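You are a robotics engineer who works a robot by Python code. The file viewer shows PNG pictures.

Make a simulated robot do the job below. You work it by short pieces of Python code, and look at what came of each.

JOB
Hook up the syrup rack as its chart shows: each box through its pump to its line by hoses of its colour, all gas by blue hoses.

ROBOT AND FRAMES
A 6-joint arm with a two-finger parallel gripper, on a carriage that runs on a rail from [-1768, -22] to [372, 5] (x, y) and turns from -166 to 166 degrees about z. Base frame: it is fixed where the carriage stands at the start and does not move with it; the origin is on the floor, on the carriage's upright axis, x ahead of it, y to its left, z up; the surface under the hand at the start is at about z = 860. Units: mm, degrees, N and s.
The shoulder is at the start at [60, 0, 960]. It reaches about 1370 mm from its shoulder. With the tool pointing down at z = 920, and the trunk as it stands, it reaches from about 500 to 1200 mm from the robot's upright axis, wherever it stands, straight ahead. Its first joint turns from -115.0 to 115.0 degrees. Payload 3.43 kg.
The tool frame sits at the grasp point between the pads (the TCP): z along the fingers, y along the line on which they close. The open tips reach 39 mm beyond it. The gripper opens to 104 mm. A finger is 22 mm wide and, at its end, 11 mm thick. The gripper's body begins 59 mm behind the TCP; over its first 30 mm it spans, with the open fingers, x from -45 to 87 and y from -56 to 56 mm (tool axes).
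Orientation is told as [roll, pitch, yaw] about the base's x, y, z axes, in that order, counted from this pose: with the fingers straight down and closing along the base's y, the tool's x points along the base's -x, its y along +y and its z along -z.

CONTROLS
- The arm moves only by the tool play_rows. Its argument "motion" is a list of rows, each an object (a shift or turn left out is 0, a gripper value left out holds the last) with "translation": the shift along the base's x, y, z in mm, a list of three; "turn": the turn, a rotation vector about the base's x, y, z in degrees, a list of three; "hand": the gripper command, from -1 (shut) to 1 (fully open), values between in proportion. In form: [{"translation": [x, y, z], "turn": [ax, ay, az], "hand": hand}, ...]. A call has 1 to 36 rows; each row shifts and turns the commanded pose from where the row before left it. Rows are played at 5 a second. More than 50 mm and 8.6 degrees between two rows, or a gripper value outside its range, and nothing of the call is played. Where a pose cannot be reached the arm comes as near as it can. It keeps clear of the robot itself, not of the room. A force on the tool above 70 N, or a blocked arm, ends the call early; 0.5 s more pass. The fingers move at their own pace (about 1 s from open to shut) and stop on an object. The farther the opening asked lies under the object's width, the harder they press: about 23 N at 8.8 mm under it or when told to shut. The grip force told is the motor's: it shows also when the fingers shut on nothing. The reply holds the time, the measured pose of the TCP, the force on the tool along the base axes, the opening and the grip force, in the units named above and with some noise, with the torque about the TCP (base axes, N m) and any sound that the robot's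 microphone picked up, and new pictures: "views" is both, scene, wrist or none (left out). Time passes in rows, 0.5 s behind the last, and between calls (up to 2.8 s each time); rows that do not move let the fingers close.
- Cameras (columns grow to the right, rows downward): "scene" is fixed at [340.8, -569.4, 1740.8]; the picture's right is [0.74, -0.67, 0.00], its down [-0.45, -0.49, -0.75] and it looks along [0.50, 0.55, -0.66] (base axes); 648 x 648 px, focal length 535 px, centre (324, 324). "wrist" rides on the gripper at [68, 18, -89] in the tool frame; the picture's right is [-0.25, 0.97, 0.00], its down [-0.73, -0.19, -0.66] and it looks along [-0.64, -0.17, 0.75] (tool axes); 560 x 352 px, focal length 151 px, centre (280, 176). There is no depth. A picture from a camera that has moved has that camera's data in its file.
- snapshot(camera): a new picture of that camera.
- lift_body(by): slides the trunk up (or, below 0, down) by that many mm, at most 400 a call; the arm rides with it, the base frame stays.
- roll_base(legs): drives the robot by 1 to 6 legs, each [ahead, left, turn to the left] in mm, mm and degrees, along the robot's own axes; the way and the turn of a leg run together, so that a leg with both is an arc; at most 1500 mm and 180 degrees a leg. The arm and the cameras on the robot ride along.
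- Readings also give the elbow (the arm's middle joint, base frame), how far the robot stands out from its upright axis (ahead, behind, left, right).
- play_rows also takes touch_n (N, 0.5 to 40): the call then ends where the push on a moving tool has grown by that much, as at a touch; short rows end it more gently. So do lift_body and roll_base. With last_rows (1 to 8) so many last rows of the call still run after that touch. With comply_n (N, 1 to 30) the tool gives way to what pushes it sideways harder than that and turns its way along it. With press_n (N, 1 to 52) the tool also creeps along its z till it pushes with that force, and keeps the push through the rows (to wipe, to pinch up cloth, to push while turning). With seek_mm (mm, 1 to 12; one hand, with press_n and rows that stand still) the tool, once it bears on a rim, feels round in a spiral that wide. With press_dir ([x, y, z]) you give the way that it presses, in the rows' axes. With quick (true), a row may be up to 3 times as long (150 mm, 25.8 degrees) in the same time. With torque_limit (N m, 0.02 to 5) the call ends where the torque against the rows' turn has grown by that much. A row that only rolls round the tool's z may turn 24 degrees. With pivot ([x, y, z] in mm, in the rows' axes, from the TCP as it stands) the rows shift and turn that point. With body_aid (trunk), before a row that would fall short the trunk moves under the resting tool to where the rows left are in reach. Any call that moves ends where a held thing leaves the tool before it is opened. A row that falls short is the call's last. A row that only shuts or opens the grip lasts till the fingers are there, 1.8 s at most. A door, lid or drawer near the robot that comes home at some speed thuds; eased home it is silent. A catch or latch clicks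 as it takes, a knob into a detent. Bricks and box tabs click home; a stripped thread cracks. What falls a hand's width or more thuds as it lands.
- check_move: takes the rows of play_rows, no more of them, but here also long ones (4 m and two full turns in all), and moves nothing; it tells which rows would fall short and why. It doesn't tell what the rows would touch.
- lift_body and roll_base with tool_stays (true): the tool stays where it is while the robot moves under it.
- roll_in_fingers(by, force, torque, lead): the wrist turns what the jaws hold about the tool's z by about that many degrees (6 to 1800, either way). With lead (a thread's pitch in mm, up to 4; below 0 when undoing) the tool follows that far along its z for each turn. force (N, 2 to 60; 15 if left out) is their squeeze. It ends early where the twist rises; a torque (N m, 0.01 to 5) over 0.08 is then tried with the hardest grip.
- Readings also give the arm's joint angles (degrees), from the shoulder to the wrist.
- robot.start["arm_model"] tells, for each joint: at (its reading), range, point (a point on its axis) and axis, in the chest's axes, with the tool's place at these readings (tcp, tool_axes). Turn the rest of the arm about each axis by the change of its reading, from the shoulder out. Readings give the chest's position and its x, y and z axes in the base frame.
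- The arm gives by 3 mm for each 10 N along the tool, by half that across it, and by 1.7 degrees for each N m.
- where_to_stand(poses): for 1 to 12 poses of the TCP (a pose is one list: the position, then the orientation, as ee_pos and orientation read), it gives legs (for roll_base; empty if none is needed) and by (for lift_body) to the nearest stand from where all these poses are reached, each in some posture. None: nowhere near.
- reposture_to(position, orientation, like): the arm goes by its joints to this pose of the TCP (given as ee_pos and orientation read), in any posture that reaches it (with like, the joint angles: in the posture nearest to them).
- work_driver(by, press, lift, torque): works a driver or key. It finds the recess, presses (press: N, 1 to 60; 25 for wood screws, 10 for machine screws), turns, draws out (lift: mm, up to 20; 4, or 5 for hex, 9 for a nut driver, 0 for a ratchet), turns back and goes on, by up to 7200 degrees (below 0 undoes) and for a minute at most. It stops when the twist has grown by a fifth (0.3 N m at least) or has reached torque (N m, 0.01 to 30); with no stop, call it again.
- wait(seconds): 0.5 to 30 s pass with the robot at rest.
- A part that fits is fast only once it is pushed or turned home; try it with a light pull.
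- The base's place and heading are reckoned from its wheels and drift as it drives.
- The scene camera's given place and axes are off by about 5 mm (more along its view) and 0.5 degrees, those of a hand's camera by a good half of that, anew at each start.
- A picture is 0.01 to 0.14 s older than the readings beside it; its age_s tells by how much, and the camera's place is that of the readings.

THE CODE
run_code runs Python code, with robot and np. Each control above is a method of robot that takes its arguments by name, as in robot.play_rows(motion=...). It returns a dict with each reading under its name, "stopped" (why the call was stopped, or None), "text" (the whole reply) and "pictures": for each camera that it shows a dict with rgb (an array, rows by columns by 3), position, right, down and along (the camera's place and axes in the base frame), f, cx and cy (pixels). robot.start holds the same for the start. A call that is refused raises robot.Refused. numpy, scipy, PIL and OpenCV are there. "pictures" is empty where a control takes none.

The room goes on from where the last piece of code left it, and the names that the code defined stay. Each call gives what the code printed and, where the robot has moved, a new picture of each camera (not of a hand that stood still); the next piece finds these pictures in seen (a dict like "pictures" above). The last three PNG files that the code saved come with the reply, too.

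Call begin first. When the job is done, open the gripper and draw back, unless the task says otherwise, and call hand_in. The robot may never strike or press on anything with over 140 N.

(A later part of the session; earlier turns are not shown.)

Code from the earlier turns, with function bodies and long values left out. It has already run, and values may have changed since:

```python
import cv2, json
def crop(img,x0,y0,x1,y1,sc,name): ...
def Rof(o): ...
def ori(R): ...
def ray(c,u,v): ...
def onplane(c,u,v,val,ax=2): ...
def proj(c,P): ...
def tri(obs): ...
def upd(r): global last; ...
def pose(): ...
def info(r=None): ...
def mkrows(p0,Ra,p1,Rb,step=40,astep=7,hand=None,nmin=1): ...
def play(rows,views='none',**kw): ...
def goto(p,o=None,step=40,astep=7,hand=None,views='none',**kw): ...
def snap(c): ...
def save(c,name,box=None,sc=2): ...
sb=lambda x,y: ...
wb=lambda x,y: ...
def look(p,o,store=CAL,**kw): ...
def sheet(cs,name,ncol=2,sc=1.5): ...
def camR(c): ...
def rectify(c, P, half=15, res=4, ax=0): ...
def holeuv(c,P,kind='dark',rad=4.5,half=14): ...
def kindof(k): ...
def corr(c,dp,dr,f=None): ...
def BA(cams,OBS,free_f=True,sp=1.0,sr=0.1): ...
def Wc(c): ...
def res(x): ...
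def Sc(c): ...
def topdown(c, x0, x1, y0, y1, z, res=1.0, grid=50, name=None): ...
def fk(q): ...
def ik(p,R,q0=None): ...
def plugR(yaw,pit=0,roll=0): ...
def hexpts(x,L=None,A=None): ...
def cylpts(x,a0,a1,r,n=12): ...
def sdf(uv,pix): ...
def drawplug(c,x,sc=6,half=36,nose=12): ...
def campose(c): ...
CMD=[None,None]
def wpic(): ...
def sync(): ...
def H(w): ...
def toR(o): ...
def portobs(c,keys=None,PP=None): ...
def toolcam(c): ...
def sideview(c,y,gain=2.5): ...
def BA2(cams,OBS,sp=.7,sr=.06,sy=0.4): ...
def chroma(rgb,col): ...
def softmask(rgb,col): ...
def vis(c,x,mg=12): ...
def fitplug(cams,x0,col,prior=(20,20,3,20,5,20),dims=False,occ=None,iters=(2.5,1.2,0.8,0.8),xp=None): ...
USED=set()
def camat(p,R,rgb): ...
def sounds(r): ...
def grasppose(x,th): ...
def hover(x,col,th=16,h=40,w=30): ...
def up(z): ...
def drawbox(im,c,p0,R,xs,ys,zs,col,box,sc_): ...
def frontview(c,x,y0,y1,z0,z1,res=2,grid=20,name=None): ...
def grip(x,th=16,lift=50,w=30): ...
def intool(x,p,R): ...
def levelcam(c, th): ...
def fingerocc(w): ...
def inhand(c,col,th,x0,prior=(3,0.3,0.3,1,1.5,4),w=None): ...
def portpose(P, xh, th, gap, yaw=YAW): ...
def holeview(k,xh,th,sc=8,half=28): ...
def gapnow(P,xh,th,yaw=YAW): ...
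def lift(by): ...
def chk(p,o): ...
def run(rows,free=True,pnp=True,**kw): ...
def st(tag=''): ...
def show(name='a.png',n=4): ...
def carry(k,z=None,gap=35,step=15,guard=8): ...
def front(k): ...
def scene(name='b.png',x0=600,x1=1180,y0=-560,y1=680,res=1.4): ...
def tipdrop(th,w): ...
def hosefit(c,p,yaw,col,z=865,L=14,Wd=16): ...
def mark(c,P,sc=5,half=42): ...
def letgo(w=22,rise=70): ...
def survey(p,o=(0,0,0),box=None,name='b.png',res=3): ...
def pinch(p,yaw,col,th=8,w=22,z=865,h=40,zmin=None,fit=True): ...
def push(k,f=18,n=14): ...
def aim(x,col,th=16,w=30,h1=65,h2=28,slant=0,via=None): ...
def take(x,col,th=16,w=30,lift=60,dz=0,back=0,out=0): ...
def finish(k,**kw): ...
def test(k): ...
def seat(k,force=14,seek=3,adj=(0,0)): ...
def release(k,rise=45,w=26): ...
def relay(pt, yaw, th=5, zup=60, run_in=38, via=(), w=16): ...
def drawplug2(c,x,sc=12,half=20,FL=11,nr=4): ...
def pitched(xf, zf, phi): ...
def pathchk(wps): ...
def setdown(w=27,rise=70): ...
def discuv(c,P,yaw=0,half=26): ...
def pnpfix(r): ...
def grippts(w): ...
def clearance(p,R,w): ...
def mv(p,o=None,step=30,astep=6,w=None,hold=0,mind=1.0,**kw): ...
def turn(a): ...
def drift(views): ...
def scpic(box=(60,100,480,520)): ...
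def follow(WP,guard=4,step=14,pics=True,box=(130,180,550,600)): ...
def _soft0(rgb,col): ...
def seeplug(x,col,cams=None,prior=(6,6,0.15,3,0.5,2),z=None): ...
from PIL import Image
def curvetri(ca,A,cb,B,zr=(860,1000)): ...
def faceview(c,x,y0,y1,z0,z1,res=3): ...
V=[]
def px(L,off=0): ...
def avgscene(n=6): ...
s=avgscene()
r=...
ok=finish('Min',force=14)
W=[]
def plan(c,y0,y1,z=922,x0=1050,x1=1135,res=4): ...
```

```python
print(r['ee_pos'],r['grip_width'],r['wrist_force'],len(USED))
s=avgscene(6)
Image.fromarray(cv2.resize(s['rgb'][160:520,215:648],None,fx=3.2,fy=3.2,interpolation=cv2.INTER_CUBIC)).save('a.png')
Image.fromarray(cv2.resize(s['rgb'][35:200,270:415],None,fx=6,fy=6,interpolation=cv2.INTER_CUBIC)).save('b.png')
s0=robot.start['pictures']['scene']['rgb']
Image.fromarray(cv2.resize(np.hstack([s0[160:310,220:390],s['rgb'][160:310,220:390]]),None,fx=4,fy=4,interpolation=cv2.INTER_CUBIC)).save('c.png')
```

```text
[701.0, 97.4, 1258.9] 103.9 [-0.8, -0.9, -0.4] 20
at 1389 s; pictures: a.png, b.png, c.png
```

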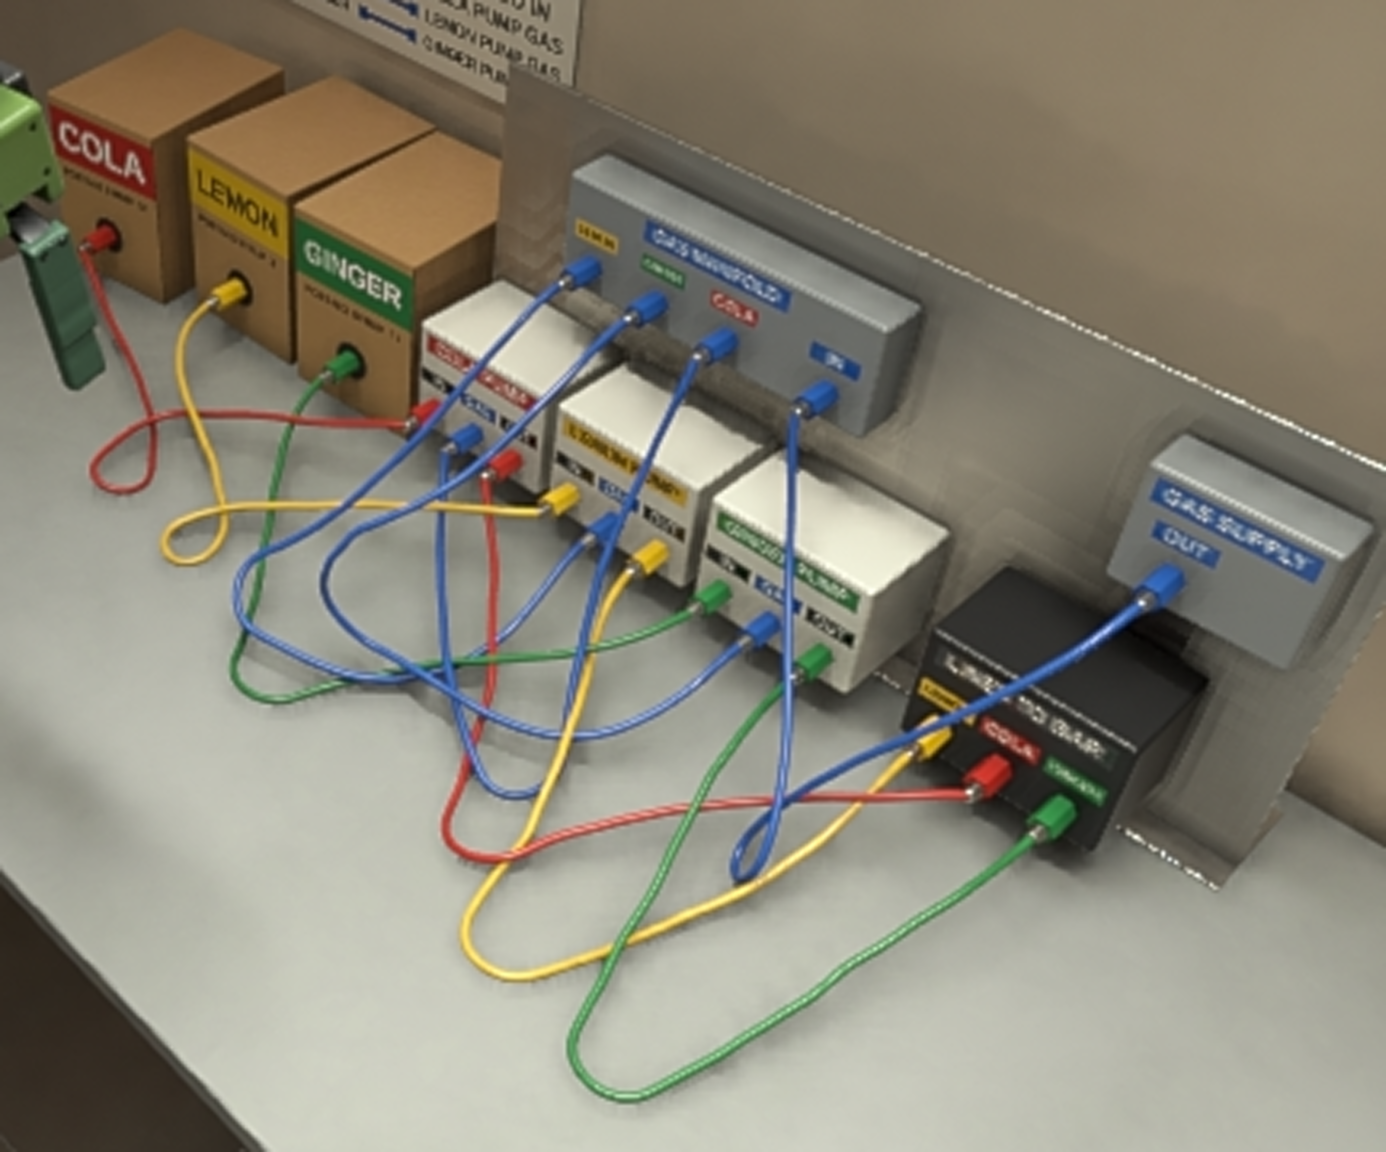

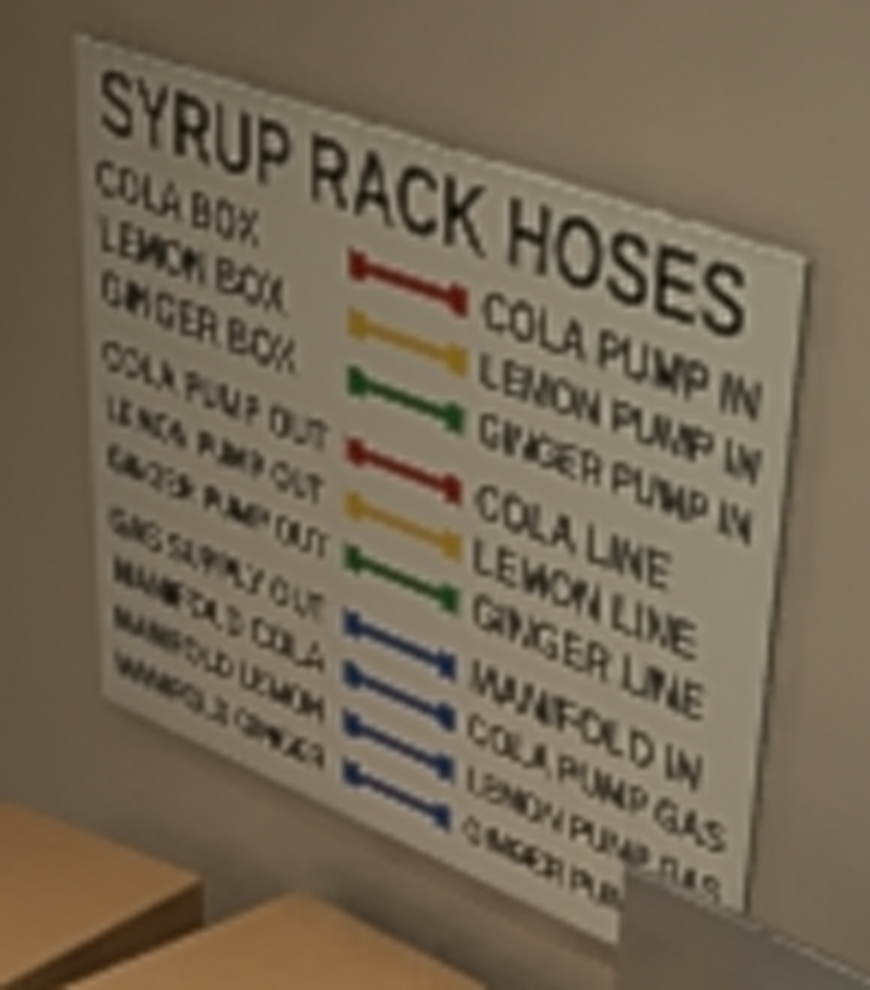

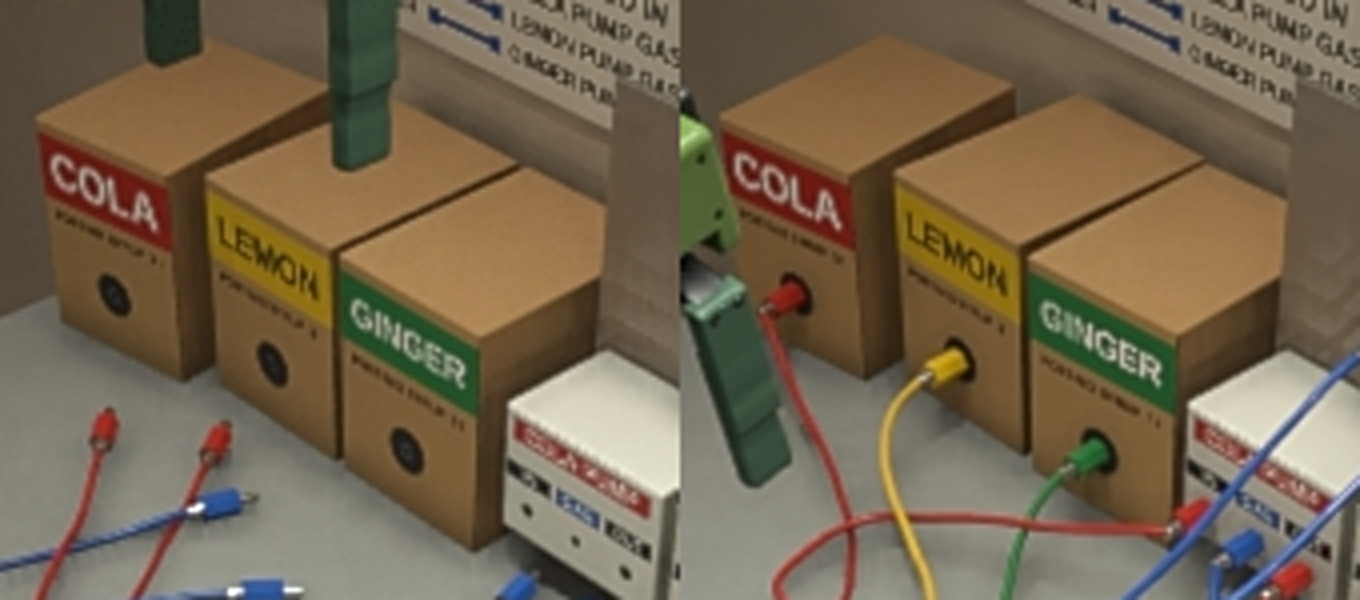

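Request:
hand_in()

```text
Handed in.
```

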